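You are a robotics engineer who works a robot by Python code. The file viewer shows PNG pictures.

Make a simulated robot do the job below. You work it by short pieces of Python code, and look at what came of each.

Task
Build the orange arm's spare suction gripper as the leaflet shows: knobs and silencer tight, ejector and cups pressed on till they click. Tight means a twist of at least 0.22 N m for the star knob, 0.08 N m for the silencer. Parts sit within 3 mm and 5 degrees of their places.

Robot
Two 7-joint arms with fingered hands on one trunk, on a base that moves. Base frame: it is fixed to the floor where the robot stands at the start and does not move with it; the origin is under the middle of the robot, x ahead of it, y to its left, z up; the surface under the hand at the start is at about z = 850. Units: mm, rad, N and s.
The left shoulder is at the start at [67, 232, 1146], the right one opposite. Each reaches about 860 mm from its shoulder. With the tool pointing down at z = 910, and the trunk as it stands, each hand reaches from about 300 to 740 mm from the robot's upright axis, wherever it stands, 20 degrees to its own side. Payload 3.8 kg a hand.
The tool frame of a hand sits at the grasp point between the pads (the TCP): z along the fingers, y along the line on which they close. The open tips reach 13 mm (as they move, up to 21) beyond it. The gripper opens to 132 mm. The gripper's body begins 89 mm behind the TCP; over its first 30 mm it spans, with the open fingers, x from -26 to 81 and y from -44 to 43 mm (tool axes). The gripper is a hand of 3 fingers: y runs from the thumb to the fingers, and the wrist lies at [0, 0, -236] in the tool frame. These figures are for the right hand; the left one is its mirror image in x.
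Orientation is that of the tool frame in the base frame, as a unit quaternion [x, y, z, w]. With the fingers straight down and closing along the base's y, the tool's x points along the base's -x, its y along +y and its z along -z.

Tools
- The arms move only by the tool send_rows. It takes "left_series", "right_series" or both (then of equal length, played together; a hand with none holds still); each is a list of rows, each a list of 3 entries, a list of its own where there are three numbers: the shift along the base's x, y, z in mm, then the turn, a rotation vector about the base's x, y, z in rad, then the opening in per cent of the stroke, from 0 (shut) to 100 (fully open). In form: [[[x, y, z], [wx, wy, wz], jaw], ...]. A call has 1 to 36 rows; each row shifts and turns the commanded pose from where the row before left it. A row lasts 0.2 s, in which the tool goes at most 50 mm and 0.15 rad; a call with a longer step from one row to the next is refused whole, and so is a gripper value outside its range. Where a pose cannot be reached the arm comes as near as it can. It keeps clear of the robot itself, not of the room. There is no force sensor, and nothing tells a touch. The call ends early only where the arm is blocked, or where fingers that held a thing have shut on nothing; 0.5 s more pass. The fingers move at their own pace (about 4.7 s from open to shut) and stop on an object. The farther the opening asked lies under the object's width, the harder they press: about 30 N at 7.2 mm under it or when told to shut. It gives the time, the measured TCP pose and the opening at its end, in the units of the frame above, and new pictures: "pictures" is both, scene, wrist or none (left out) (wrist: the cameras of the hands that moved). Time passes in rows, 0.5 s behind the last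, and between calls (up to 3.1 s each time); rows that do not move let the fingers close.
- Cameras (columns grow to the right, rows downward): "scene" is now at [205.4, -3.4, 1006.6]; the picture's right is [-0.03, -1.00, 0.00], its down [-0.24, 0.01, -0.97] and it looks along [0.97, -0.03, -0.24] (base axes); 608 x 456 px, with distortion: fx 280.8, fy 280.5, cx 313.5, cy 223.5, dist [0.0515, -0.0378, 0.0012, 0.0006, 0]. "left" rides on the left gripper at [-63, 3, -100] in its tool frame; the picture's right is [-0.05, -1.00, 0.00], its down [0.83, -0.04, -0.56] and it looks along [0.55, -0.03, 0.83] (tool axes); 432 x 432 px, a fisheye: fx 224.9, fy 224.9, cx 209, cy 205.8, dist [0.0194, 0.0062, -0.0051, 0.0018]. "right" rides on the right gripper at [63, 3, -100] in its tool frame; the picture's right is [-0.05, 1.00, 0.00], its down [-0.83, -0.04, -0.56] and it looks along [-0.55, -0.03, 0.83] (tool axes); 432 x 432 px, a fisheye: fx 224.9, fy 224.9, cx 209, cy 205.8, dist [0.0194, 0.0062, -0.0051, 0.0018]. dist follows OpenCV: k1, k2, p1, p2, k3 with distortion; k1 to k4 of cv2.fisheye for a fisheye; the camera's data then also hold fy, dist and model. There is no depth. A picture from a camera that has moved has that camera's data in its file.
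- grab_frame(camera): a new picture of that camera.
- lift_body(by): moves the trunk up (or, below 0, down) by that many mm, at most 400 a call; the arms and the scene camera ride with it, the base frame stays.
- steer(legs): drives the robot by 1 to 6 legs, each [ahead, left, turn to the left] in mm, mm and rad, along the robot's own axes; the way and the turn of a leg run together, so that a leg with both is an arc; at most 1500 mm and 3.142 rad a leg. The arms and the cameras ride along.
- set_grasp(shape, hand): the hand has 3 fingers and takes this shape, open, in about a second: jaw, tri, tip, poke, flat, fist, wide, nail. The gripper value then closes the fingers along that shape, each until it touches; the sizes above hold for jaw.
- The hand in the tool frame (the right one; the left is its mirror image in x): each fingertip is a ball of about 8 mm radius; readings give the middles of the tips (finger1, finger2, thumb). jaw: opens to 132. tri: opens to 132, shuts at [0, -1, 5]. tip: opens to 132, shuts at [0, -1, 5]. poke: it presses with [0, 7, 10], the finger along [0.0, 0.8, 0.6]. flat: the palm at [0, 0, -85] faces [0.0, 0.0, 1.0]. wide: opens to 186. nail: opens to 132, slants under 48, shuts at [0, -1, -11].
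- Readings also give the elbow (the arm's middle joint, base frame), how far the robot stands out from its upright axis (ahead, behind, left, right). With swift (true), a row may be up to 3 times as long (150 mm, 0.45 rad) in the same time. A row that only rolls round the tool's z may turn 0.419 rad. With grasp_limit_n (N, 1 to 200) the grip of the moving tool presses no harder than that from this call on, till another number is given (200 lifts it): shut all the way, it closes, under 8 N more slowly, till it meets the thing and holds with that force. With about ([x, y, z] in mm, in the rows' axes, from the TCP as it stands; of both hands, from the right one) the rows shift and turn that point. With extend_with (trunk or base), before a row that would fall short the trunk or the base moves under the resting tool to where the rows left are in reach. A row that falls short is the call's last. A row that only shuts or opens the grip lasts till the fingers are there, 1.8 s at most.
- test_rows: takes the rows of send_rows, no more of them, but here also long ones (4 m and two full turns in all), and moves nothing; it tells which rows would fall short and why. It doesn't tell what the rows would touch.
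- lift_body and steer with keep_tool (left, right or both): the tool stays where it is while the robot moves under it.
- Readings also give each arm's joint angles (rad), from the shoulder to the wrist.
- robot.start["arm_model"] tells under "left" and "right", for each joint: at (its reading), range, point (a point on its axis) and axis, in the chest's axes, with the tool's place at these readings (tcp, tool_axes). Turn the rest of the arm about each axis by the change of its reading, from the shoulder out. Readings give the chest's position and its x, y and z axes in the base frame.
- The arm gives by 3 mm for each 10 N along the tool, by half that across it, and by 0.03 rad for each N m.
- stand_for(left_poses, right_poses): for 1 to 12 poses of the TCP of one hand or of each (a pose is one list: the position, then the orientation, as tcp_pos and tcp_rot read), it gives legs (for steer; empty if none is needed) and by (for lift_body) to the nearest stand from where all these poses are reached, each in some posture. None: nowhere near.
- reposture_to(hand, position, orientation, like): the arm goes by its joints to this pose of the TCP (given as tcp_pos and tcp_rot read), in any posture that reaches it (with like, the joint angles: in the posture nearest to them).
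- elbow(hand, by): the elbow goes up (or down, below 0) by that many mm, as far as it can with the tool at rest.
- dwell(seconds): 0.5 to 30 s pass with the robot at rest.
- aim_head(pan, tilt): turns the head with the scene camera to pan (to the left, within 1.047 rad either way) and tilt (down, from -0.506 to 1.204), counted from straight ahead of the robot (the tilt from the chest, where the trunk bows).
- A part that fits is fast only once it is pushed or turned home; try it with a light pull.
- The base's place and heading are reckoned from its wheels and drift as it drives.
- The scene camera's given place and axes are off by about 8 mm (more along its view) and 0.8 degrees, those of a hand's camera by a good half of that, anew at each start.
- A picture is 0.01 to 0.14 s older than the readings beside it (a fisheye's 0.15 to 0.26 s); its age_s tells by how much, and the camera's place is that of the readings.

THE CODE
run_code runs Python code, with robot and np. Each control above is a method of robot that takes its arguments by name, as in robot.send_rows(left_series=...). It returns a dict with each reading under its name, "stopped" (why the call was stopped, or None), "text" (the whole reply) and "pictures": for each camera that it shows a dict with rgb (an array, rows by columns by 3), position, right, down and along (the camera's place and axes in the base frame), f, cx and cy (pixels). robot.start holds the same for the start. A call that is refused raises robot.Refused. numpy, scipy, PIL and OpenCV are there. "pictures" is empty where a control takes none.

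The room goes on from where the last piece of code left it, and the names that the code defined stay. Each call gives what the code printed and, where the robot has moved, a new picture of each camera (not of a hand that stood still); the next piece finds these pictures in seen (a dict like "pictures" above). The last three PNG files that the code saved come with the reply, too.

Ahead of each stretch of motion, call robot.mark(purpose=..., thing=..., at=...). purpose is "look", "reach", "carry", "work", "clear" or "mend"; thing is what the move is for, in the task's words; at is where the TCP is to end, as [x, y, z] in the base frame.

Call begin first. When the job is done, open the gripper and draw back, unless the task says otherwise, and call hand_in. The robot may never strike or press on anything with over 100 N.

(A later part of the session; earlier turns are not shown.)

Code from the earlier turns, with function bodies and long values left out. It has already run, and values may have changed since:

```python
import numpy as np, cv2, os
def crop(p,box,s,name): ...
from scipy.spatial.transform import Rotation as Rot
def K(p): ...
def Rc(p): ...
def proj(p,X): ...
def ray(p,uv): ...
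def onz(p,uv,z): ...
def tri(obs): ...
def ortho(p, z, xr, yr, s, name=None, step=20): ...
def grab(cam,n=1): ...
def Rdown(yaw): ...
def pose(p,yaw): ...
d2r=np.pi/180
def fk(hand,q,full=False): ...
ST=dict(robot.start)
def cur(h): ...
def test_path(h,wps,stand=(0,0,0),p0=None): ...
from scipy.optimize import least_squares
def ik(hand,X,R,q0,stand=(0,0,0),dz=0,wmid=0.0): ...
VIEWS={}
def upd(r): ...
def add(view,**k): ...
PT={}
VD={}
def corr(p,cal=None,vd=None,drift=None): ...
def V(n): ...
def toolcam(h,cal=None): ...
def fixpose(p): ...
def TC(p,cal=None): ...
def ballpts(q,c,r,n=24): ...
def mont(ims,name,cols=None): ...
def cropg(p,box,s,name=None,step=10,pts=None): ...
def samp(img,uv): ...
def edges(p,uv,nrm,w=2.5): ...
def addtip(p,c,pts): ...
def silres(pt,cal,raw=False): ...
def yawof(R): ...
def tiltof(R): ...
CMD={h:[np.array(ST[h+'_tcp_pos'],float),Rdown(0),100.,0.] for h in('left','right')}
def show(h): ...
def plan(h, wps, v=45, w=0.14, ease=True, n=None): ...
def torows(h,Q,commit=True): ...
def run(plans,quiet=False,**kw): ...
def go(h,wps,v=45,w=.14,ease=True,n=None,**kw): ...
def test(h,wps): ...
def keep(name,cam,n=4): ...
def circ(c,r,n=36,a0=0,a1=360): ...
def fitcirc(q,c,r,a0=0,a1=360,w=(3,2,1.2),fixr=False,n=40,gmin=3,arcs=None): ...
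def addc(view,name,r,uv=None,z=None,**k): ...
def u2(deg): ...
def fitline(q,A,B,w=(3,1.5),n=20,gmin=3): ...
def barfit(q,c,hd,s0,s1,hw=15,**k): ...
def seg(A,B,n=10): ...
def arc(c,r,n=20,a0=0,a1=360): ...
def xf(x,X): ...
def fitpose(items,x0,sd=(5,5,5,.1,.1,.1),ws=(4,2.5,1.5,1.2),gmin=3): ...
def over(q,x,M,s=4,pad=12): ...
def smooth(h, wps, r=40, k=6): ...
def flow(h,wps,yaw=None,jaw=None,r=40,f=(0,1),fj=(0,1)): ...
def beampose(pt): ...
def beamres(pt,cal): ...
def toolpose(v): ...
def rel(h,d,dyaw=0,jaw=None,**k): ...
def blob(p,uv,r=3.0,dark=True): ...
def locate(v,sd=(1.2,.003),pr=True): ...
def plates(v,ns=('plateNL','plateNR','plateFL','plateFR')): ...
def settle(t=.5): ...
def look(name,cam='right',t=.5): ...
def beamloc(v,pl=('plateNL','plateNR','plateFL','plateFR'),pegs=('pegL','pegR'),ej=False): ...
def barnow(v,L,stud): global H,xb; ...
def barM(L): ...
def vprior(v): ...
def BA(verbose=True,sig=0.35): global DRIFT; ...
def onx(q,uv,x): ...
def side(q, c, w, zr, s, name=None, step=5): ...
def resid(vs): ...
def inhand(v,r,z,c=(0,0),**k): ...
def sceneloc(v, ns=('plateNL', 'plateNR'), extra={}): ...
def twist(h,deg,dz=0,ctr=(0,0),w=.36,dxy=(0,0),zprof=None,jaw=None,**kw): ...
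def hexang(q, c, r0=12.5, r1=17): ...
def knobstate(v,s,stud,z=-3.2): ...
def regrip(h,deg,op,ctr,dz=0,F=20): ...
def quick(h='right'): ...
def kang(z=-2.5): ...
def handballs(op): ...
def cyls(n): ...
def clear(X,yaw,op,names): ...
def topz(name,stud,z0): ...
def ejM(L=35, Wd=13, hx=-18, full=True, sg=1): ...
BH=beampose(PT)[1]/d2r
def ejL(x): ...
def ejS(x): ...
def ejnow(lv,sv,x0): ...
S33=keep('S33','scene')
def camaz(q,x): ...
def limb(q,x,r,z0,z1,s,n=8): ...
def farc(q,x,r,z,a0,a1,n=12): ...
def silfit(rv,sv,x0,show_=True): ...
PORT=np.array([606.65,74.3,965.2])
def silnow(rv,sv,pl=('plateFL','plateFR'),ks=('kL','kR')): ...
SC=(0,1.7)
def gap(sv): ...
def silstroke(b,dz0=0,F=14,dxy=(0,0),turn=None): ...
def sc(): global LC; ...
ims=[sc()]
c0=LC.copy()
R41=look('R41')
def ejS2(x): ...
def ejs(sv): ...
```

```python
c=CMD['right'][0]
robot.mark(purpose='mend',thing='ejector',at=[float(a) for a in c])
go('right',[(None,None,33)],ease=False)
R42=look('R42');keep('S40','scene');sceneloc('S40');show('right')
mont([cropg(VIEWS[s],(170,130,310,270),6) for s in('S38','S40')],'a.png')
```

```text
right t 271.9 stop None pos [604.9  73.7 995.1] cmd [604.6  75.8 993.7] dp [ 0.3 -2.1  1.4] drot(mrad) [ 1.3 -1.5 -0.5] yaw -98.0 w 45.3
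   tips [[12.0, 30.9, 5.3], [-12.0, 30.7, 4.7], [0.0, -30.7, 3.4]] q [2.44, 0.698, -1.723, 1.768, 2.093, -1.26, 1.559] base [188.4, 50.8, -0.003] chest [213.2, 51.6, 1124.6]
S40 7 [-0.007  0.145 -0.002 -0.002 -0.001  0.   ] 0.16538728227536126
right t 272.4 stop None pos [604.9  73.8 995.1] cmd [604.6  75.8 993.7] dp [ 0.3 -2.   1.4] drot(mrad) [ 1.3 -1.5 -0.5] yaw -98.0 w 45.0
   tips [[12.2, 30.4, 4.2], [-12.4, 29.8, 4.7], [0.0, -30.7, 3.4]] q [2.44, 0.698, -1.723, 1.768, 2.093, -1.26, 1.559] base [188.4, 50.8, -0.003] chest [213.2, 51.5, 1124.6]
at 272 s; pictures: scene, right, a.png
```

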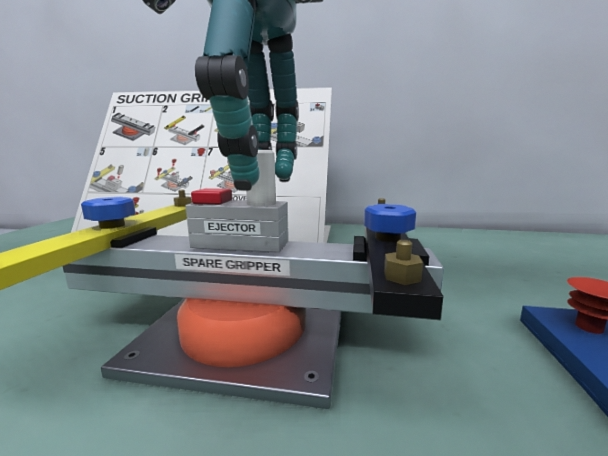

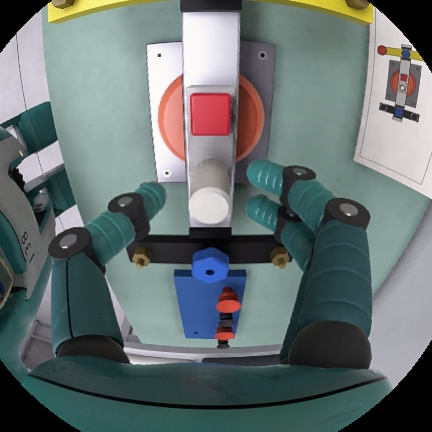

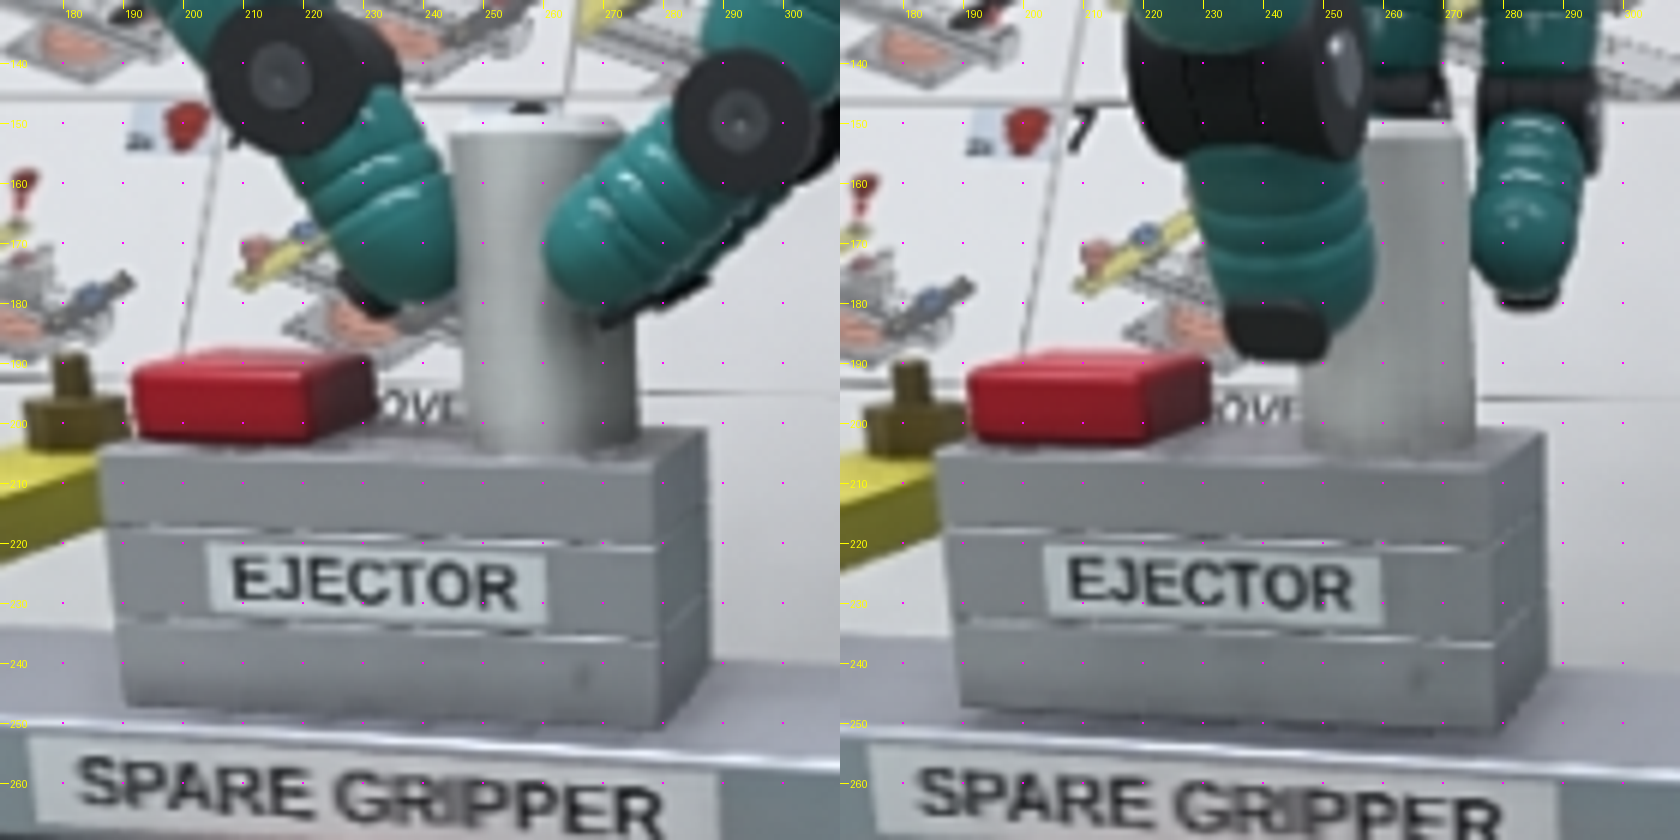

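```python
def spring(va,vb,pl=('plateNL','plateFL','plateNR')):
    plates(va,pl);qa=V(va);A=cv2.cvtColor(VIEWS[va]['rgb'],cv2.COLOR_RGB2GRAY);B=cv2.cvtColor(VIEWS[vb]['rgb'],cv2.COLOR_RGB2GRAY)
    bc=np.r_[beampose(PT)[0],861.7];X=[PT[n] for n in pl]+[bc+a*u2(BH)+b*u2(BH+90) for a,b in((60,75),(-60,75))]+[PT['kR'],PT['trayNL'],PT['trayNR'],PT['red1']]
    X+=[ [*(PT['studL'][:2]+(a*u2(BH)-15*u2(BH+90))[:2]),935] for a in(-117,117)]
    X=np.array(X,float);ua=proj(qa,X).astype(np.float32)
    ub,st,er=cv2.calcOpticalFlowPyrLK(A,B,ua.reshape(-1,1,2),None,winSize=(13,13),maxLevel=1,criteria=(3,50,1e-4));ub=ub.reshape(-1,2);print((ub-ua).round(2).tolist())
    s=least_squares(lambda d:np.r_[(proj(corr(VIEWS[va],vd=VD[va]+d),X)-ub).ravel()/.05,d/([2]*3+[.02]*3)],np.zeros(6),loss='soft_l1',x_scale='jac')
    print('shift',s.x[:3].round(2),'rot mrad',(s.x[3:]*1000).round(2),'sd',(1000*np.sqrt(np.diag(np.linalg.inv(s.jac.T@s.jac)))[3:]).round(2))
spring('R41','R42')
def ejs(sv):
    x,e,m=fitpose([(V(sv),lambda x:np.concatenate([seg([35.8,13.7,-32],[35.8,13.7,-2],10),seg([-35.8,-13.7,-2],[-35.8,-13.7,-30],10),seg([33,13.7,-11.4],[-33,13.7,-11.4],1)]))],[610,92.8,965.2,0,0,79.4*d2r],(.01,3,.01,.001,.001,.001),ws=(2,1.2))
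    A=cv2.cvtColor(S33['rgb'],cv2.COLOR_RGB2GRAY);B=cv2.cvtColor(VIEWS[sv]['rgb'],cv2.COLOR_RGB2GRAY);ua=np.float32([[212,227],[250,229]])
    ub=cv2.calcOpticalFlowPyrLK(A,B,ua.reshape(-1,1,2),None,winSize=(15,15),maxLevel=1)[0].reshape(-1,2);n=u2(BH);c=np.r_[beampose(PT)[0],0]-13.7*n;o=[]
    for q,u in((V('S33'),ua),(V(sv),ub)):
        r=ray(q,u);o.append(q['position']+r*(((c-q['position'])@n)/(r@n))[:,None])
    print(sv,'label shift from seated',(o[1]-o[0]).round(2).tolist())
for s in('S34','S35','S36','S37','S38','S39','S40'): ejs(s)
```

```text
R41 vd [ 0.28  0.73 -0.63] [ 0.6 -0.4 -0.6] {'plateNL': 0.0, 'plateFL': 0.0, 'plateNR': 0.1}
[[-0.47999998927116394, -1.2599999904632568], [-0.25, -1.6699999570846558], [-0.5699999928474426, -1.2799999713897705], [0.05000000074505806, -1.75], [-0.46000000834465027, -1.0499999523162842], [-0.05999999865889549, -1.0199999809265137], [-0.12999999523162842, -0.46000000834465027], [0.1599999964237213, 0.019999999552965164], [0.9599999785423279, -0.6000000238418579], [-86.91999816894531, 2.5899999141693115], [0.14000000059604645, -2.450000047683716]]
shift [ 0.2  -1.31 -0.48] rot mrad [-1.39  2.6  -3.28] sd [0.67 0.77 0.35]
S34 label shift from seated [[-0.0, -0.01, -0.03], [-0.01, -0.04, -0.01]]
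S35 label shift from seated [[-0.0, -0.02, 0.04], [-0.0, -0.01, -0.01]]
S36 label shift from seated [[0.03, 0.15, -0.06], [0.02, 0.12, 0.06]]
S37 label shift from seated [[-0.0, -0.01, 0.03], [-0.0, -0.0, -0.04]]
S38 label shift from seated [[0.0, 0.02, 0.02], [-0.0, -0.01, 0.08]]
S39 label shift from seated [[-0.23, -1.22, 4.16], [-0.17, -0.9, 2.51]]
S40 label shift from seated [[0.11, 0.56, 1.29], [0.08, 0.43, 1.21]]
at 272 s; pictures: none, as the robot has not moved
```

```python
kc,r_,e,E=fitcirc(TC(R42),[0,1.9,-10],11,w=(4,2,1.2));print(kc,r_,e)
d=Rdown(CMD['right'][3]).apply([kc[0],kc[1]-1.9,0]);print(d);assert np.linalg.norm(d)<3
rel('right',d+[0,0,-1.],jaw=20,n=3,quiet=True)
go('right',[(None,None,0)],ease=False,grasp_limit_n=32)
ims=[sc()];Z0=CMD['right'][0][2]
rel('right',[0,0,-8.5],v=2.2)
R43=look('R43');keep('S41','scene');sceneloc('S41');ejs('S41');ims.append(sc())
mont(ims+[cropg(VIEWS['S41'],(170,130,310,270),5)],'a.png')
```

```text
[  0.358   2.028 -10.   ] 11.030102270430163 0.12643062644942127
[0.177 0.337 0.   ]
right t 275.5 stop None pos [605.4  76.1 992.7] cmd [604.8  76.1 992.7] dp [ 0.6 -0.   0. ] drot(mrad) [-0.2 -2.8 -0.5] yaw -98.0 w 13.4
   tips [[12.0, 13.2, 5.6], [-12.3, 15.2, 4.9], [0.4, -14.3, 3.1]] q [2.436, 0.695, -1.724, 1.765, 2.089, -1.257, 1.56] base [188.4, 50.8, -0.003] chest [213.3, 51.6, 1124.5]
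-98 [ 1.46  2.26 -8.6 ] 10.41 [[12.0, 13.2, 5.6], [-12.3, 15.2, 4.9], [0.4, -14.3, 3.1]] [-0. -3. -0.]
right t 276.8 stop None pos [604.1  76.4 989.1] cmd [604.8  76.1 984.2] dp [-0.7  0.3  4.9] drot(mrad) [ 3.7 -7.4 -2. ] yaw -98.0 w 13.4
   tips [[12.0, 13.2, 5.6], [-12.3, 14.8, 4.3], [0.0, -11.8, 2.6]] q [2.433, 0.693, -1.724, 1.773, 2.077, -1.248, 1.571] base [188.4, 50.8, -0.003] chest [213.8, 51.9, 1123.1]
S41 7 [ 0.256  0.168 -0.078 -0.002 -0.    -0.   ] 0.18475138030609628
S41 label shift from seated [[0.06, 0.33, -0.05], [0.02, 0.12, -0.01]]
-98 [-0.7   2.81 -8.6 ] 11.69 [[12.0, 13.2, 5.6], [-12.3, 14.8, 4.3], [0.0, -11.8, 2.6]] [ 4. -7. -2.]
at 277 s; pictures: scene, right
```

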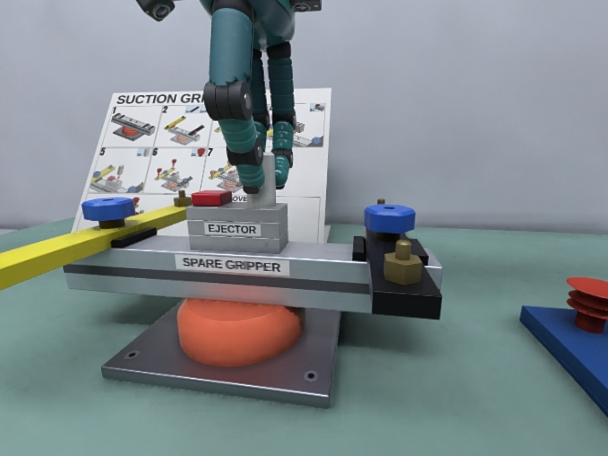

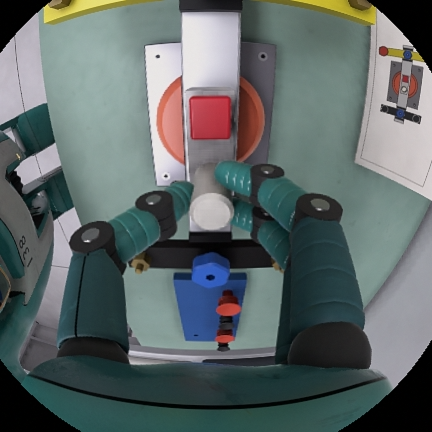

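```python
c=CMD['right'][0].copy()
robot.mark(purpose='work',thing='ejector',at=[c[0],c[1],990])
go('right',[([c[0],c[1],993.0],None,None)],v=3)
R44=look('R44');keep('S42','scene');sceneloc('S42');ejs('S42');show('right')
for v in('R42','R43','R44'):
    plates(v,('plateNL','plateFL','plateNR'));addc(v,'kR',4);locate(v,pr=False);resid([v]);print(toolpose(v)[0])
mont([cropg(VIEWS[s],(170,130,310,270),6) for s in('S41','S42')],'a.png')
```

```text
right t 278.5 stop None pos [605.8  75.8 992.6] cmd [604.8  76.1 993. ] dp [ 1.  -0.3 -0.4] drot(mrad) [ 2.6 -3.  -2. ] yaw -98.0 w 13.3
   tips [[12.0, 13.2, 5.6], [-12.2, 15.4, 4.7], [0.0, -11.8, 2.6]] q [2.435, 0.695, -1.717, 1.763, 2.087, -1.264, 1.562] base [188.4, 50.8, -0.003] chest [214.6, 51.7, 1123.3]
S42 7 [ 0.265  0.154  0.023 -0.002 -0.     0.   ] 1.0859495746290122
S42 label shift from seated [[-0.0, -0.01, 2.88], [-0.04, -0.21, 3.29]]
right t 279.0 stop None pos [605.3  76.  993. ] cmd [604.8  76.1 993. ] dp [ 0.5 -0.1  0. ] drot(mrad) [ 2.6 -3.  -2. ] yaw -98.0 w 13.3
   tips [[12.0, 13.2, 5.6], [-12.2, 15.4, 4.7], [0.0, -11.8, 2.6]] q [2.436, 0.695, -1.717, 1.765, 2.087, -1.264, 1.564] base [188.4, 50.8, -0.003] chest [214.7, 51.7, 1123.3]
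R42 vd [-0.26  0.48 -0.43] [0.5 0.3 0.7] {'plateNL': 0.2, 'plateFL': 0.2, 'plateNR': 0.2}
R42 kR [588.6 -21.  966.1] r 3.84 res 0.1 40 [209.6 272. ]
R42 [ 0.255 -1.532  0.573] [ 2.109 -0.146  0.893]
[604.851  74.273 994.24 ]
R43 vd [ 0.47 -0.88  0.45] [-0.6 -0.1  1.4] {'plateNL': 0.2, 'plateFL': 0.1, 'plateNR': 0.3}
R43 kR [588.7 -20.5 966.1] r 3.9 res 0.1 40 [210.  277.1]
R43 [-0.139 -0.635  5.226] [ 3.328 -6.688 -0.088]
[604.634  75.508 989.393]
R44 vd [-0.1  -0.79  0.19] [-0.8  0.4  0.5] {'plateNL': 0.1, 'plateFL': 0.1, 'plateNR': 0.2}
R44 kR [588.5 -20.3 966.1] r 4.05 res 0.13 40 [209.1 273.6]
R44 [ 0.724 -0.965  0.095] [ 2.09  -1.255 -0.517]
[605.497  75.178 993.095]
at 279 s; pictures: scene, right, a.png
```

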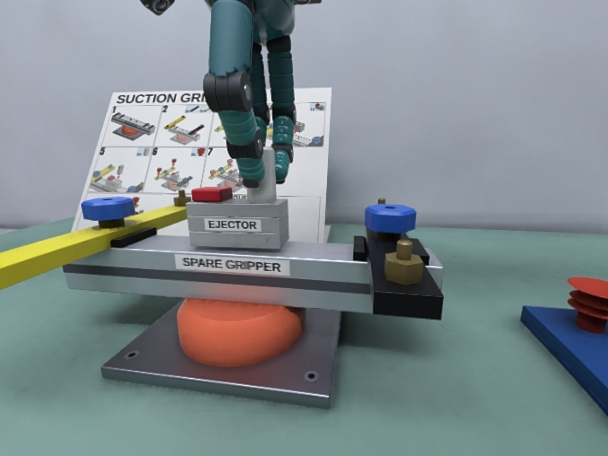

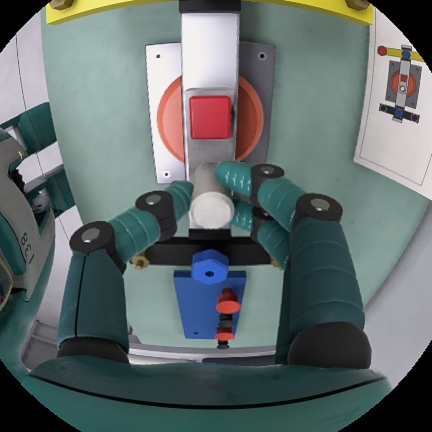

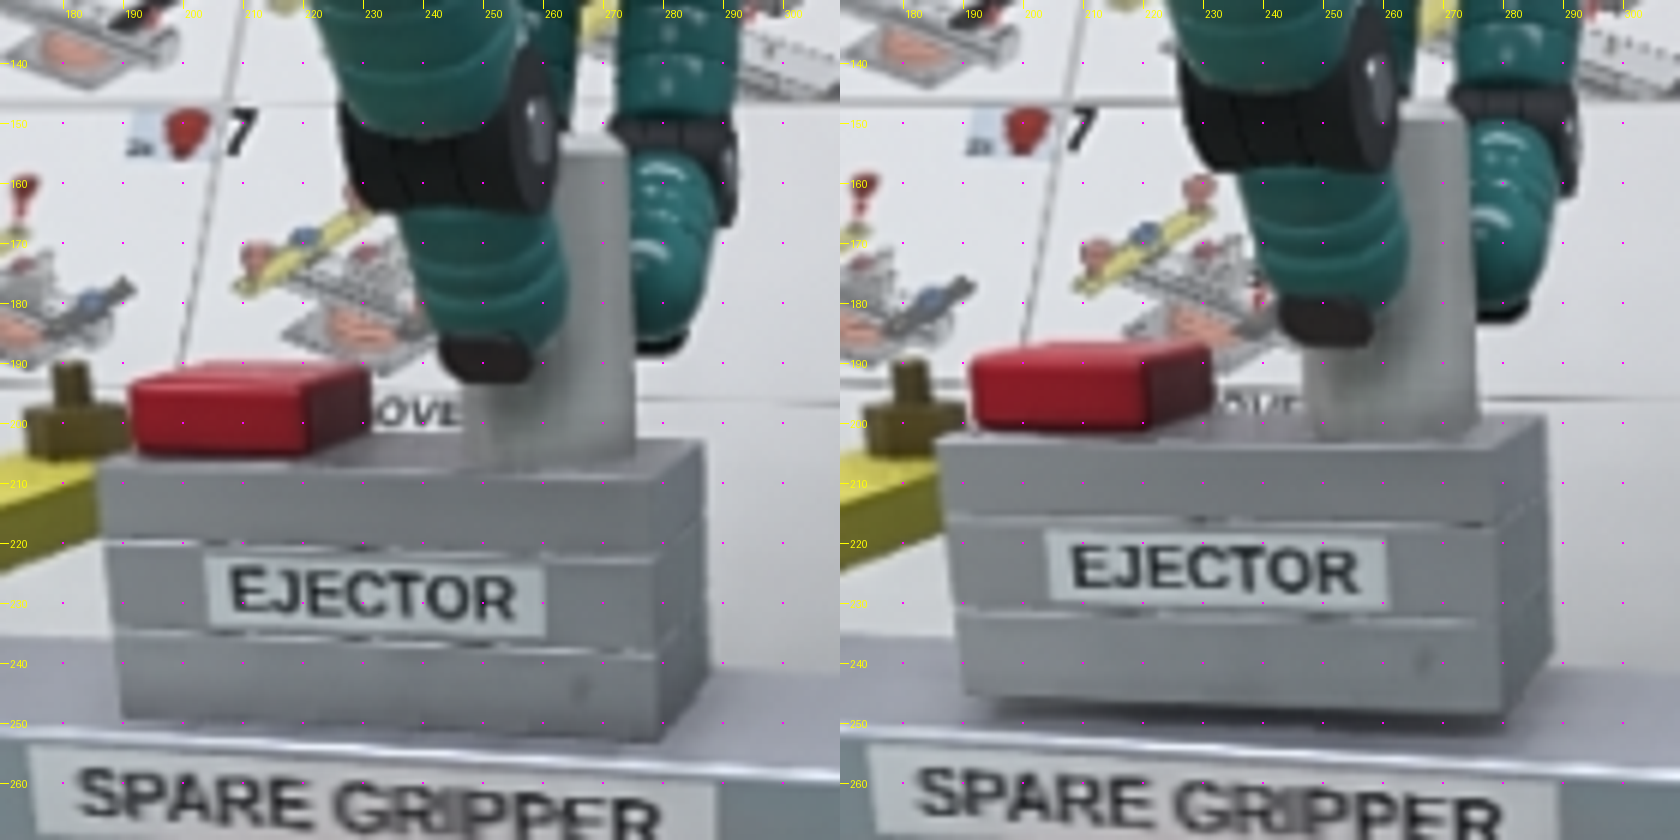

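```python
c=CMD['right'][0].copy()
robot.mark(purpose='work',thing='silencer',at=[c[0],c[1],989])
go('right',[([c[0],c[1],988.0],None,None)],v=3,quiet=True)
twist('right',-16,ctr=(0,2.2),w=.1,grasp_limit_n=26)
R45=look('R45');keep('S43','scene');sceneloc('S43');ejs('S43')
go('right',[(None,None,33)],ease=False)
R46=look('R46');keep('S44','scene');sceneloc('S44');ejs('S44')
spring('R45','R46')
mont([cropg(p,(165,145,255,235),6) for p in(R44,R45,R46)],'a.png')
```

```text
right t 281.4 stop None pos [604.9  76.  990.5] cmd [604.9  76.7 988. ] dp [-0.  -0.7  2.5] drot(mrad) [ 3.9 -2.3 10.2] yaw -114.0 w 13.9
   tips [[12.4, 11.6, 4.1], [-12.2, 15.4, 4.7], [-0.1, -13.7, 3.2]] q [2.482, 0.684, -1.782, 1.765, 2.129, -1.213, 1.806] base [188.4, 50.8, -0.003] chest [214.0, 52.4, 1122.5]
S43 7 [ 0.148  0.281 -0.079 -0.002 -0.001 -0.   ] 0.2517392662740576
S43 label shift from seated [[0.09, 0.5, 0.89], [0.15, 0.78, 0.29]]
right t 283.1 stop None pos [604.6  75.4 986.8] cmd [604.9  76.7 988. ] dp [-0.3 -1.3 -1.2] drot(mrad) [2.3 3.9 1.3] yaw -114.0 w 45.3
   tips [[12.4, 31.3, 5.3], [-12.6, 30.7, 5.2], [-0.4, -30.2, 4.1]] q [2.48, 0.682, -1.784, 1.766, 2.131, -1.211, 1.815] base [188.4, 50.8, -0.003] chest [214.0, 52.4, 1122.5]
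S44 7 [ 0.13   0.308 -0.121 -0.002 -0.001 -0.   ] 0.2072354939830916
S44 label shift from seated [[0.06, 0.32, 1.26], [0.09, 0.47, 1.1]]
R45 vd [-0.64  0.16  1.95] [-1.8  1.4 -3.7] {'plateNL': 0.9, 'plateFL': 0.2, 'plateNR': 1.4}
[[-0.8799999952316284, -0.33000001311302185], [-0.10000000149011612, -1.4900000095367432], [34.279998779296875, -13.420000076293945], [-0.44999998807907104, -1.9500000476837158], [-0.8299999833106995, -0.38999998569488525], [1.4199999570846558, 0.8100000023841858], [1.409999966621399, 0.12999999523162842], [1.8799999952316284, -0.05999999865889549], [22.959999084472656, -43.2599983215332], [-1.2000000476837158, 0.3799999952316284], [0.0, 0.0]]
shift [-0.71 -0.63 -1.39] rot mrad [-1.04  1.26 -8.15] sd [0.41 1.14 0.22]
at 284 s; pictures: scene, right, a.png
```

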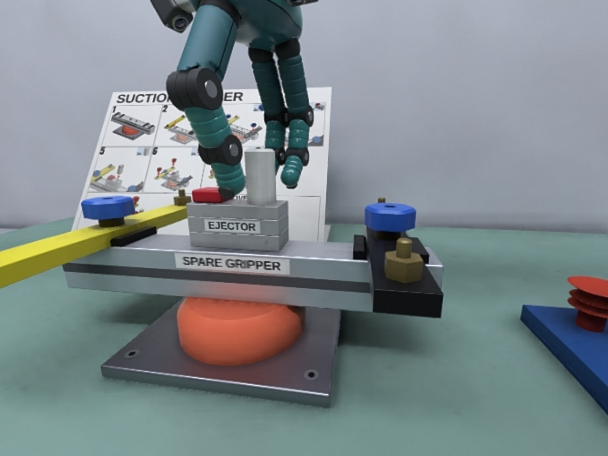

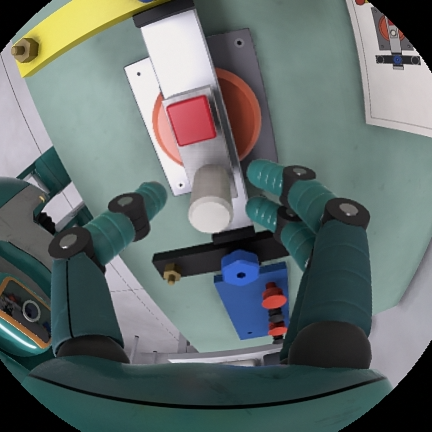

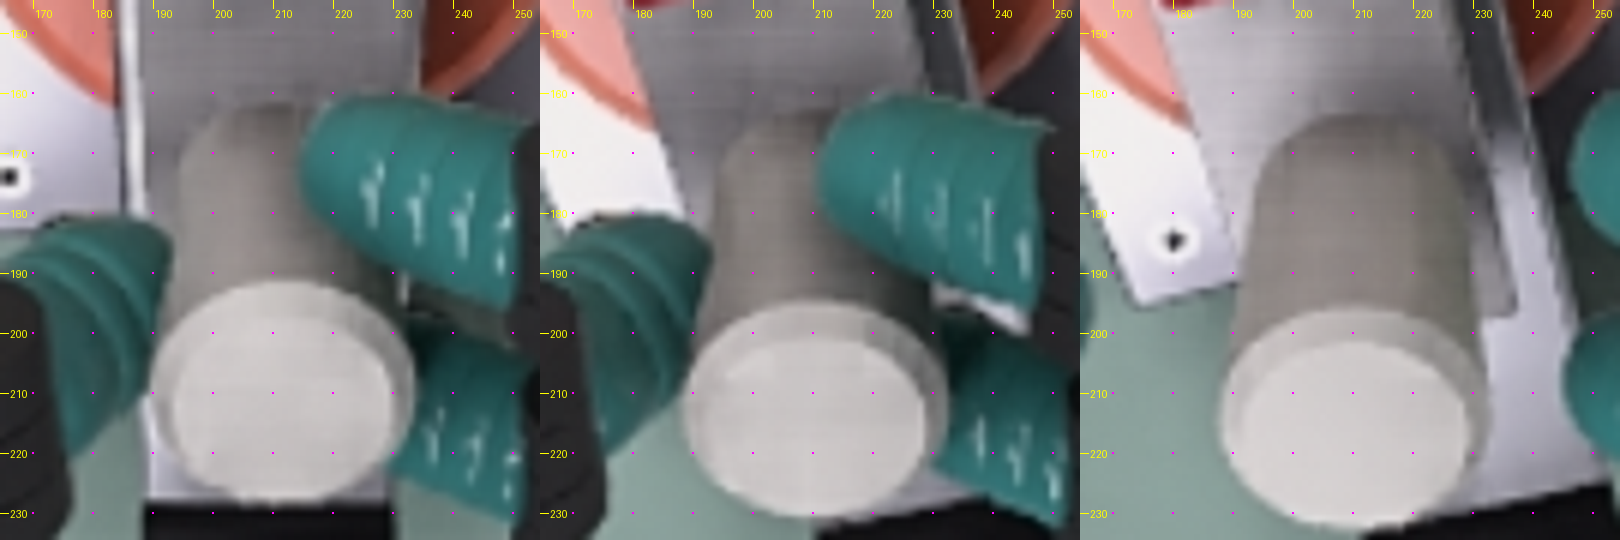

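```python
T=np.array([610.1,94.2,957.])
robot.mark(purpose='mend',thing='ejector',at=T.tolist())
go('right',flow('right',[[T[0],T[1],980],T],yaw=BH-90,r=10,f=(0,.35)),v=15,quiet=True)
go('right',[(None,None,0)],ease=False,grasp_limit_n=40)
assert 20<ST['right_width']<29
rel('right',[0,0,12.5],v=4)
R47=look('R47');keep('S45','scene');sceneloc('S45');show('right')
def ejR(x):
    L,W,H=35.84,13.73,34.24
    return np.concatenate([seg([14,W,0],[L-2,W,0],8),seg([22,-W,0],[L-2,-W,0],6),seg([L,-W+2,-H],[L,W-2,-H],8),seg([L,-W+2,0],[L,W-2,0],8),seg([-14,W,0],[-2,W,0],6),seg([-14,-W,0],[-2,-W,0],6),arc([-18.6,0,38.2],11,24)])
def ejS3(x):
    L,W,H=35.84,13.73,34.24
    return np.concatenate([seg([L-1,W,-H],[L-17,W,-H],6),seg([6,W,-H],[-3,W,-H],5),seg([L,W,-H+1],[L,W,-H+12],6),seg([-L,-W,-2],[-L,-W,-H+2],10),seg([-L,-W+2,-H],[-L,W-4,-H],6),seg([-L+2,W,0],[-L+17,W,0],6)])
def ejnowR(rv,sv,z):
    plates(rv,('plateNL','plateFL'));resid([rv]);qS=V(sv);qL=V(rv)
    x,e,m=fitpose([(qL,ejR),(qS,ejS3)],[610.1,92.85,z,0,0,79.4*d2r],(3,3,3,.03,.03,.05),ws=(3,2,1.5,1.2));Re=Rot.from_rotvec(x[3:6]);print(x[:3],m,'ypr',Re.as_euler('ZYX',degrees=True))
    Sk=xf(x,np.array([[22,0,-34.24],[-22,0,-34.24]]));print(Sk,PT['pegL']-Sk[0],PT['pegR']-Sk[1])
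    mont([over(qL,x,ejR,4),over(qS,x,ejS3,7,20)],'a.png');return x
x=ejnowR('R47','S45',979)
```

```text
right t 286.8 stop None pos [610.   94.1 957.1] cmd [610.1  94.2 957. ] dp [-0.1 -0.1  0.1] drot(mrad) [-1.5 -1.3 -0.9] yaw -100.7 w 24.6
   tips [[11.9, 20.1, 4.8], [-12.0, 18.7, 4.9], [-0.8, -18.9, 2.6]] q [2.398, 0.614, -1.758, 1.723, 2.051, -1.201, 1.627] base [188.4, 50.8, -0.003] chest [214.0, 52.5, 1122.5]
right t 288.2 stop None pos [609.4  92.3 969.9] cmd [610.1  94.2 969.5] dp [-0.7 -1.9  0.4] drot(mrad) [-1.5 -1.3 -0.9] yaw -100.7 w 24.5
   tips [[11.9, 20.1, 4.8], [-12.0, 18.7, 4.9], [-0.8, -18.9, 2.6]] q [2.41, 0.625, -1.744, 1.716, 2.066, -1.225, 1.618] base [188.4, 50.8, -0.003] chest [214.1, 52.4, 1122.5]
S45 7 [ 0.085  0.311 -0.143 -0.002 -0.001 -0.   ] 0.19740652836844674
right t 288.7 stop None pos [609.5  92.3 970.1] cmd [610.1  94.2 969.5] dp [-0.6 -1.9  0.6] drot(mrad) [-1.5 -1.3 -0.9] yaw -100.7 w 24.5
   tips [[11.9, 20.1, 4.8], [-12.0, 18.7, 4.9], [-0.8, -18.9, 2.6]] q [2.412, 0.625, -1.744, 1.716, 2.066, -1.225, 1.618] base [188.4, 50.8, -0.003] chest [214.1, 52.4, 1122.5]
R47 vd [ 1.3   0.41 -0.47] [ 0.1 -0.8 -0.8] {'plateNL': 0.1, 'plateFL': 0.0}
R47 [ 0.704 -1.491  0.129] [-1.472 -2.112 -1.698]
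[611.183  91.791 978.674] 0.25118270664470765 ypr [78.415 -0.691  0.51 ]
[[615.385 113.807 944.704]
 [606.549  70.706 944.173]] [-1.214  0.655 -4.24 ] [-0.557  0.542 -3.705]
at 289 s; pictures: scene, right, a.png
```

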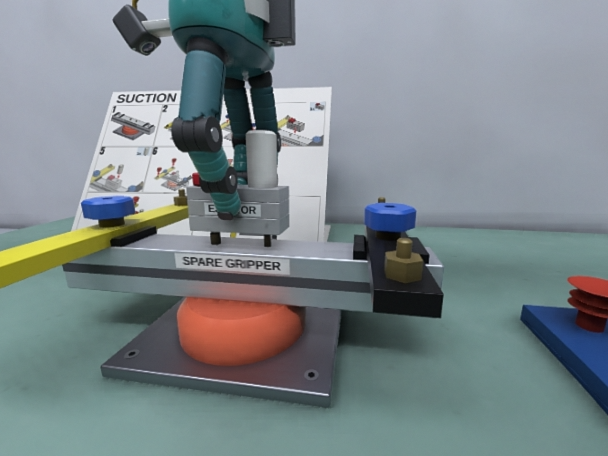

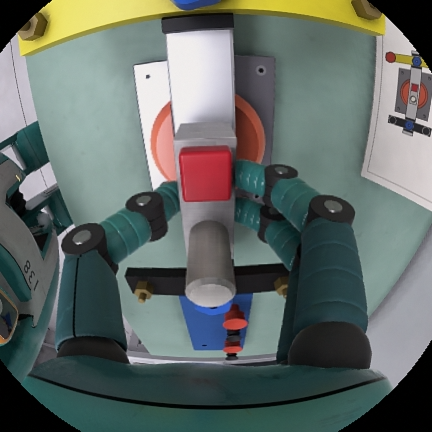

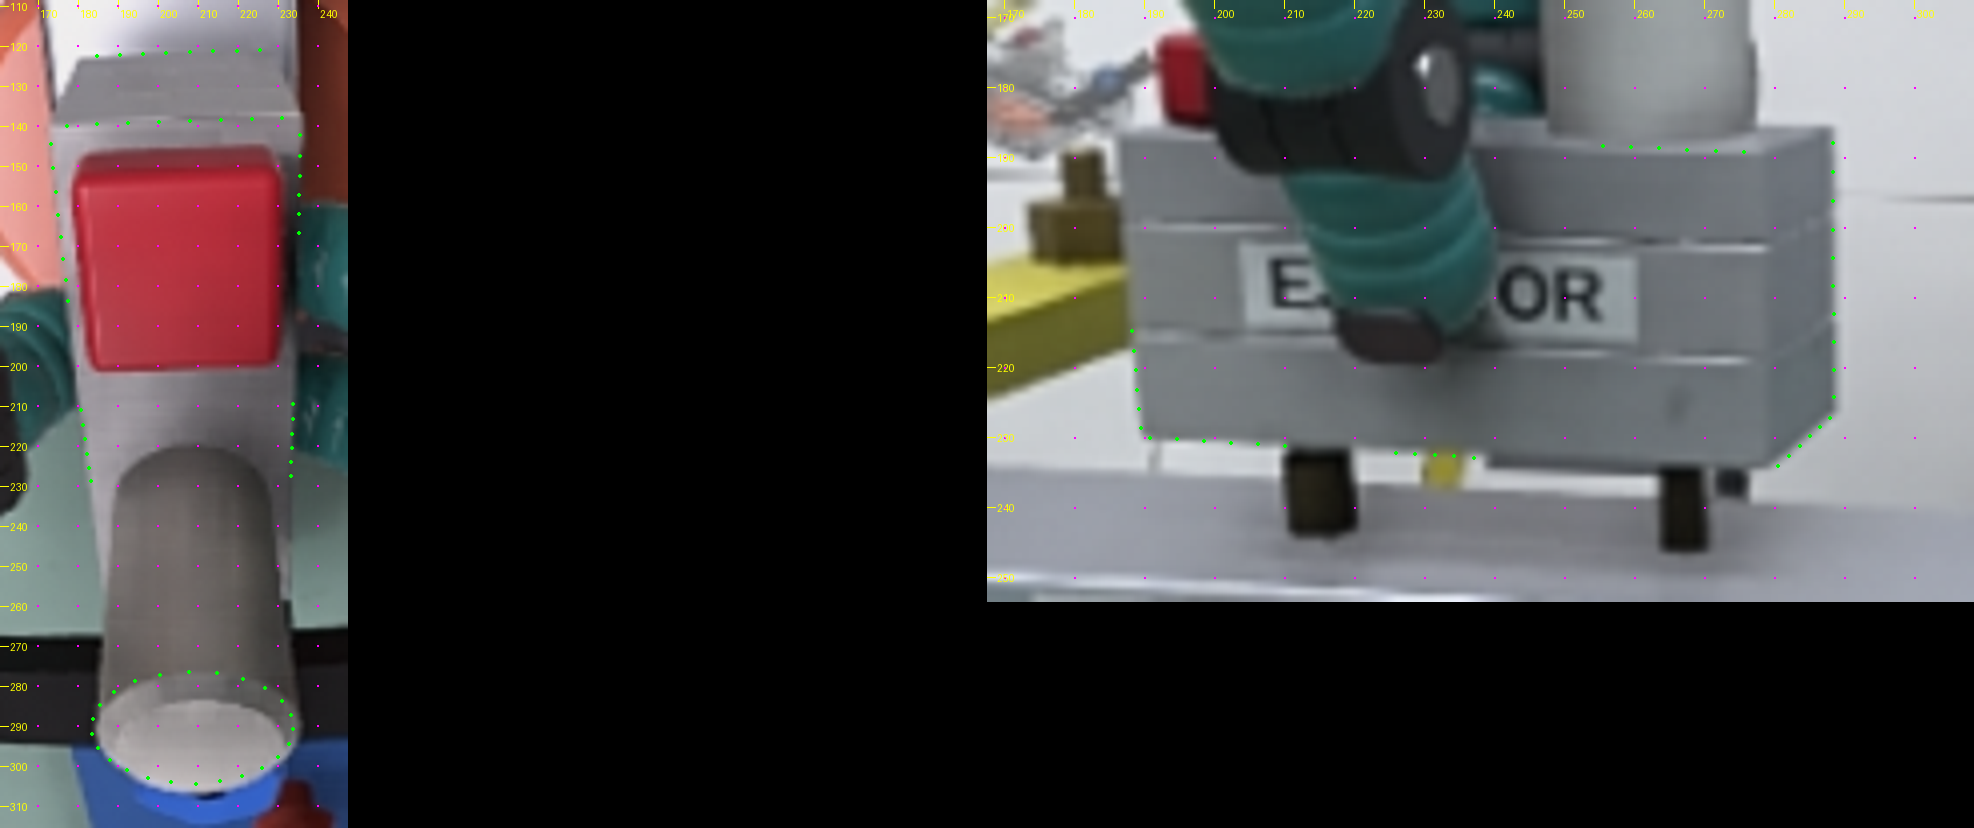

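```python
c=CMD['right'][0].copy()
go('right',[(c+[-.75,.4,-2],CMD['right'][3]/d2r+.7,None),(c+[-.75,.4,-7.5],None,None)],v=2.5,quiet=True)
R48=keep('R48','right');keep('S46','scene');sceneloc('S46');x=ejnowR('R48','S46',972)
assert x[2]<973.2
robot.mark(purpose='work',thing='ejector',at=[610,93,956])
rel('right',[0,0,-(x[2]-965.1)-9.5],v=2.5)
R49=look('R49');keep('S47','scene');sceneloc('S47');x=ejnowR('R49','S47',965.2)
```

```text
S46 7 [ 0.021  0.186 -0.211 -0.002 -0.001 -0.   ] 0.27179894040065733
R48 vd [ 1.5  -0.45  0.42] [-0.1 -0.9 -0.5] {'plateNL': 0.0, 'plateFL': 0.1}
R48 [ 0.745 -0.947  1.122] [-2.946 -0.692 -0.865]
[610.608  92.648 972.211] 0.22097676705867988 ypr [79.121 -0.273  1.532]
[[613.891 114.586 938.089]
 [605.587  71.377 937.879]] [ 0.28  -0.125  2.375] [ 0.405 -0.129  2.589]
right t 291.9 stop None pos [609.3  94.4 955.8] cmd [609.4  94.6 945.4] dp [-0.1 -0.2 10.4] drot(mrad) [ 2.1 -8.7 -0.3] yaw -100.0 w 25.1
   tips [[11.7, 20.1, 4.8], [-12.0, 18.7, 4.9], [-0.8, -18.9, 2.6]] q [2.391, 0.609, -1.765, 1.724, 2.039, -1.187, 1.62] base [188.4, 50.8, -0.003] chest [212.8, 51.2, 1123.4]
S47 7 [ 0.197  0.399 -0.063 -0.002 -0.001 -0.001] 0.5888685614987708
R49 vd [ 0.92 -0.78 -0.52] [-0.7 -0.6 -0.1] {'plateNL': 0.1, 'plateFL': 0.0}
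R49 [ 0.771 -0.984  9.787] [ 1.419 -9.257 -0.425]
[610.057  92.568 965.437] 0.27120441488087854 ypr [79.166 -0.489 -0.216]
[[614.374 114.438 931.386]
 [606.104  71.224 931.01 ]] [-0.203  0.024  9.077] [-0.112  0.024  9.458]
at 292 s; pictures: scene, right, a.png
```

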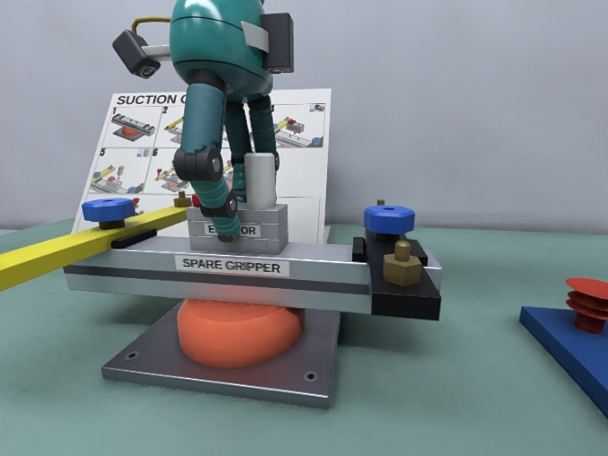

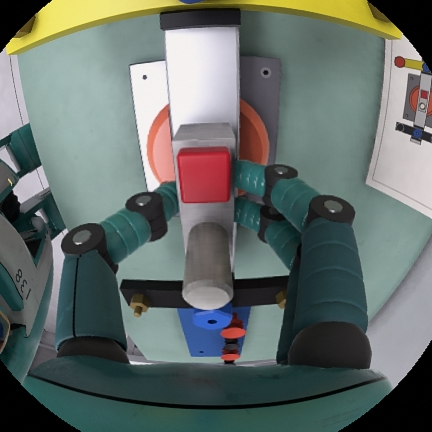

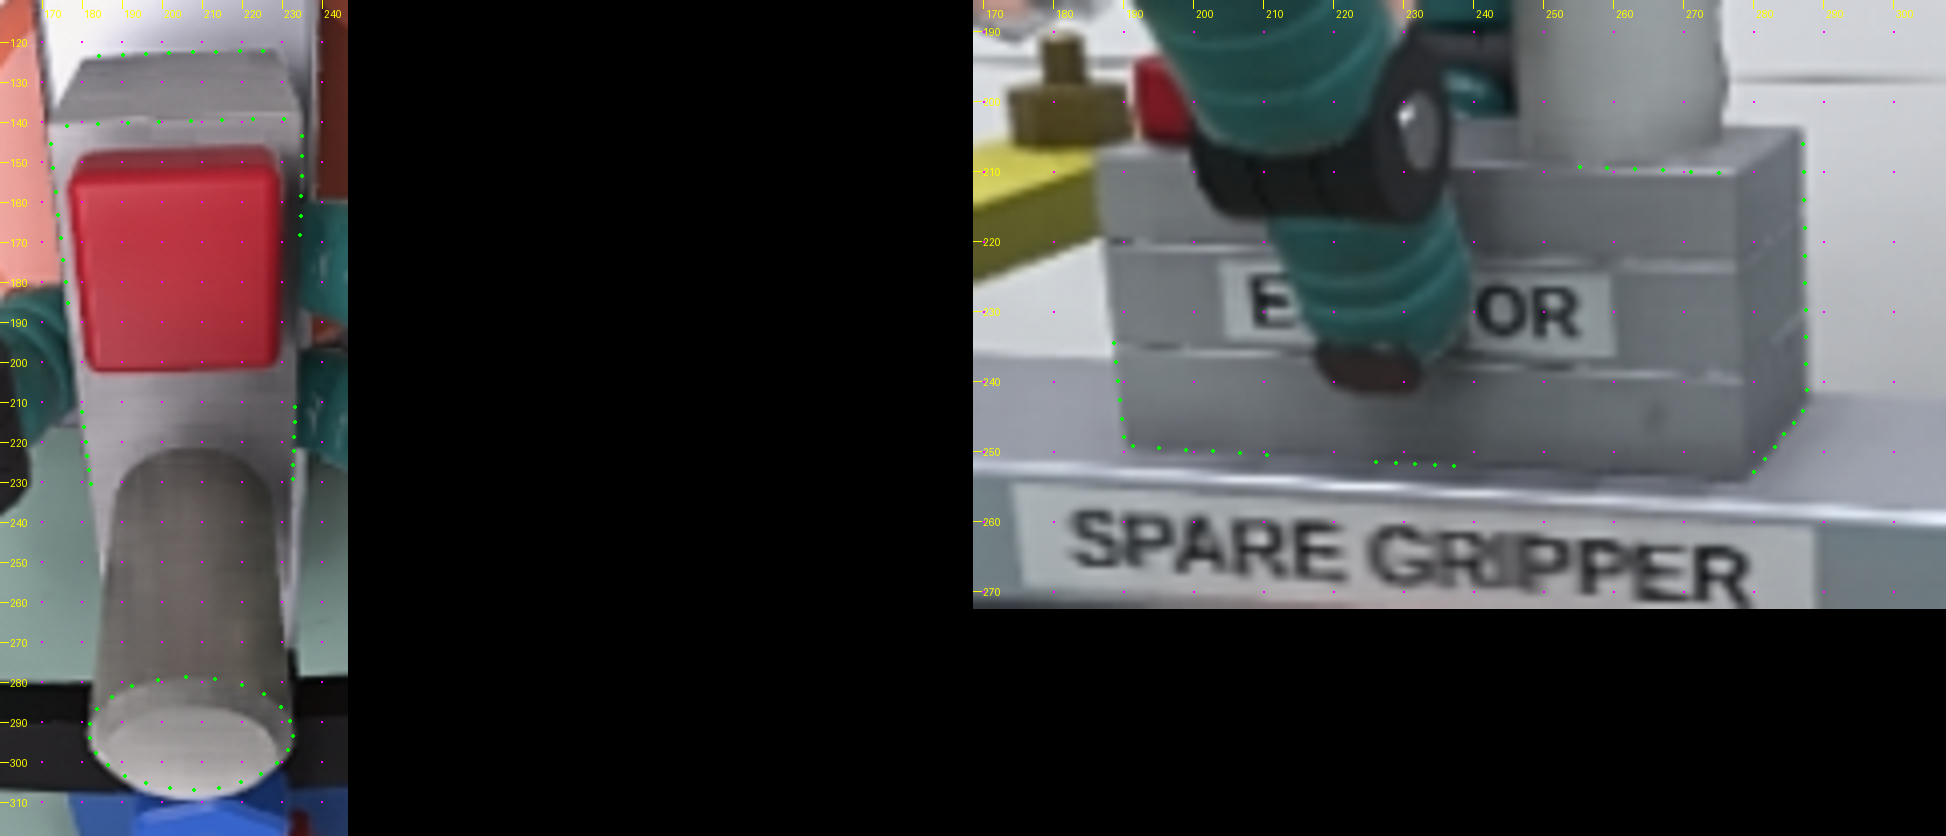

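```python
c=CMD['right'][0].copy()
go('right',[([c[0],c[1],958.6],None,None)],v=4)
R50=look('R50');keep('S48','scene');sceneloc('S48');x=ejnowR('R50','S48',966)
mont([cropg(VIEWS[s],(170,130,310,270),6) for s in('S47','S48')],'a.png')
```

```text
right t 293.8 stop None pos [609.1  94.3 956.9] cmd [609.4  94.6 958.6] dp [-0.2 -0.3 -1.7] drot(mrad) [-1.5 -1.3 -0.3] yaw -100.0 w 24.8
   tips [[11.7, 20.1, 4.8], [-12.0, 18.7, 4.9], [-0.8, -18.9, 2.6]] q [2.395, 0.611, -1.758, 1.724, 2.046, -1.199, 1.616] base [188.4, 50.9, -0.003] chest [214.4, 50.9, 1123.5]
S48 7 [ 0.219 -0.203 -0.146 -0.001 -0.     0.   ] 0.23341146190975337
R50 vd [ 1.02 -0.97 -0.16] [-0.6 -0.6 -0.3] {'plateNL': 0.1, 'plateFL': 0.0}
R50 [ 0.872 -1.166 -1.762] [-2.149 -1.927 -0.673]
[610.129  92.461 965.222] 0.20709800989656957 ypr [79.055 -0.517 -0.098]
[[614.422 114.352 931.182]
 [606.068  71.154 930.785]] [-0.251  0.109  9.282] [-0.076  0.094  9.683]
at 294 s; pictures: scene, a.png
```

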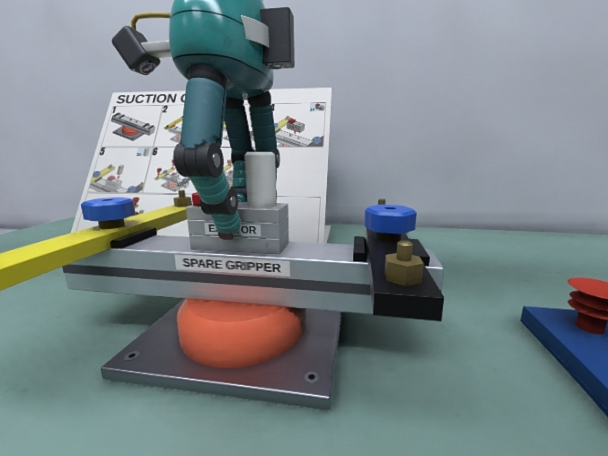

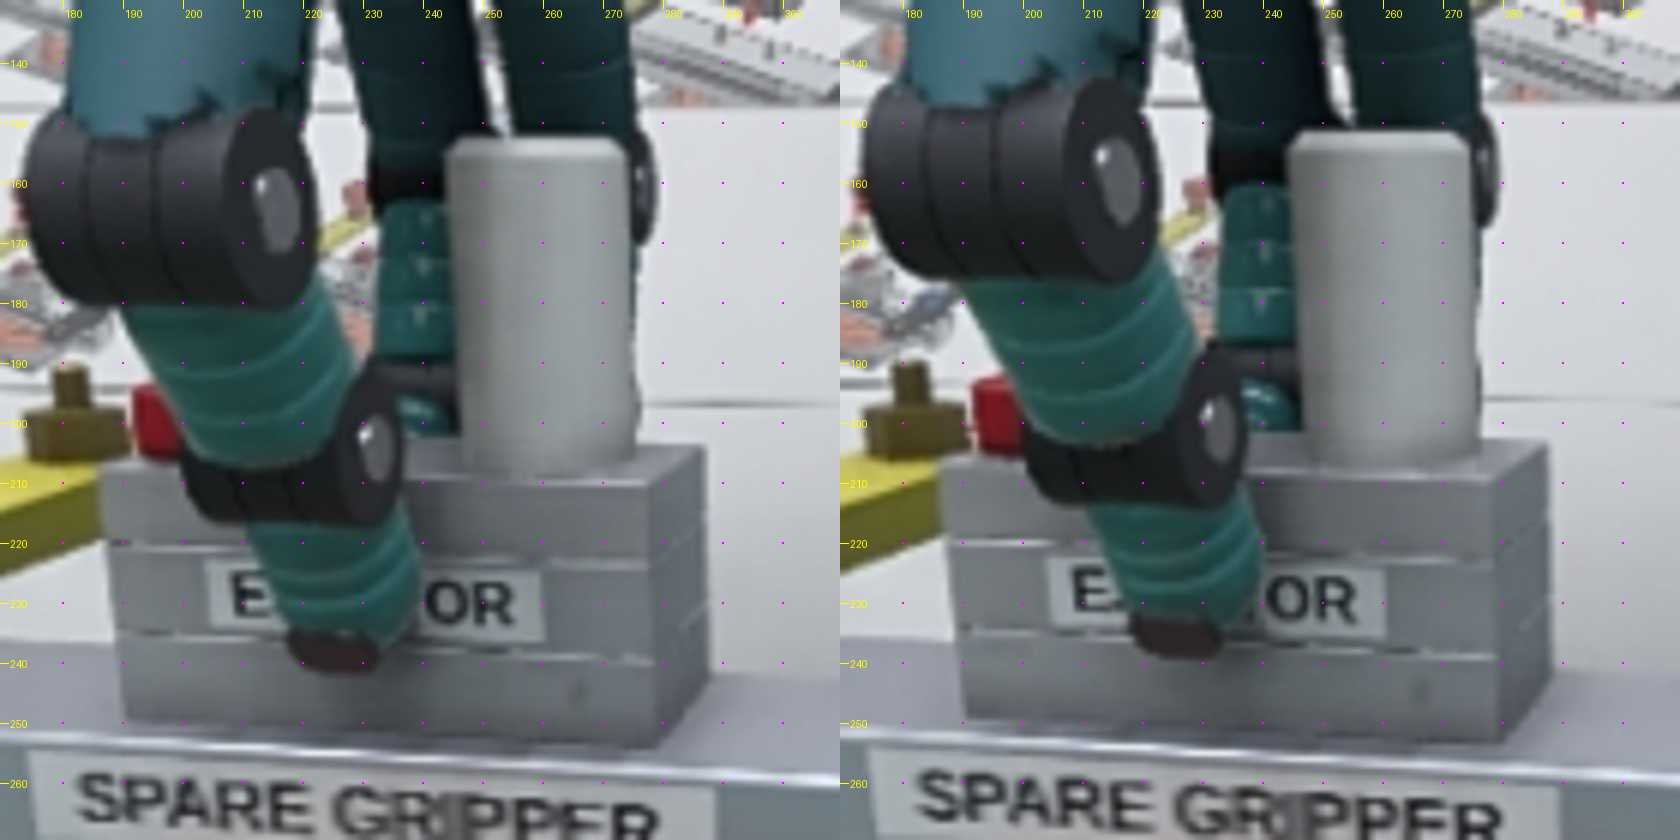

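```python
NIP={'yf':PT['studL']+101*u2(BH),'yn':PT['studL']-101*u2(BH),'bf':PT['studR']+69*u2(BH),'bn':PT['studR']-69*u2(BH)}
for v in('R27','R28','R29'):
    plates(v,('plateFL','plateNL'));addc(v,'pegL',4,w=(1.5,1),fixr=True);locate(v,pr=False)
plates('R46',('plateNL','plateFL','plateNR'));addc('R46','kR',4);locate('R46')
VS={'yf':['R27','R36','R37','R38'],'yn':['R27','R28','R29','R46'],'bf':['R36','R37','R38','R47'],'bn':['R42','R46','R47','L6']}
mont([ortho(V(v),953,(NIP[n][0]-17,NIP[n][0]+17),(NIP[n][1]-17,NIP[n][1]+17),9,step=5) for n in VS for v in VS[n]],'a.png',4)
mont([side(V('S44'),NIP[n],18,(935,968),14) for n in('yf','bf','bn')],'b.png');print(NIP)
```

```text
R27 vd [ 0.33 -0.19 -0.21] [-0.1 -0.2  0.1] {'plateFL': 0.0, 'plateNL': 0.0}
R27 pegL [614.  114.5 940.5] r 4 res 0.06 36 [170.9  28.5]
R28 vd [-0.79 -0.55  0.13] [-0.4  0.5 -0.1] {'plateFL': 0.0, 'plateNL': 0.1}
R28 pegL [614.2 114.6 940.5] r 4 res 0.06 38 [123.9  51.7]
R29 vd [-0.25  0.8  -1.07] [0.8 0.4 0. ] {'plateFL': 0.2, 'plateNL': 0.1}
R29 pegL [613.9 115.1 940.5] r 4 res 0.06 37 [103.6  71.5]
R46 vd [-0.17  0.23  0.81] [ 0.1  0.3 -0.6] {'plateNL': 0.0, 'plateFL': 0.1, 'plateNR': 0.1}
R46 kR [589.1 -20.2 966.1] r 3.9 res 0.1 40 [240.7 274.9]
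R46 vd [-0.19  0.23  0.86] [ 0.   0.2 -0.7] {'plateNL': 0.0, 'plateFL': 0.1, 'plateNR': 0.1, 'kR': 0.0}
{'yf': array([730.58 , 186.975, 951.589]), 'yn': array([532.066, 224.337, 951.589]), 'bf': array([656.852, -33.007, 951.62 ]), 'bn': array([521.234,  -7.482, 951.62 ])}
at 294 s; pictures: a.png, b.png
```

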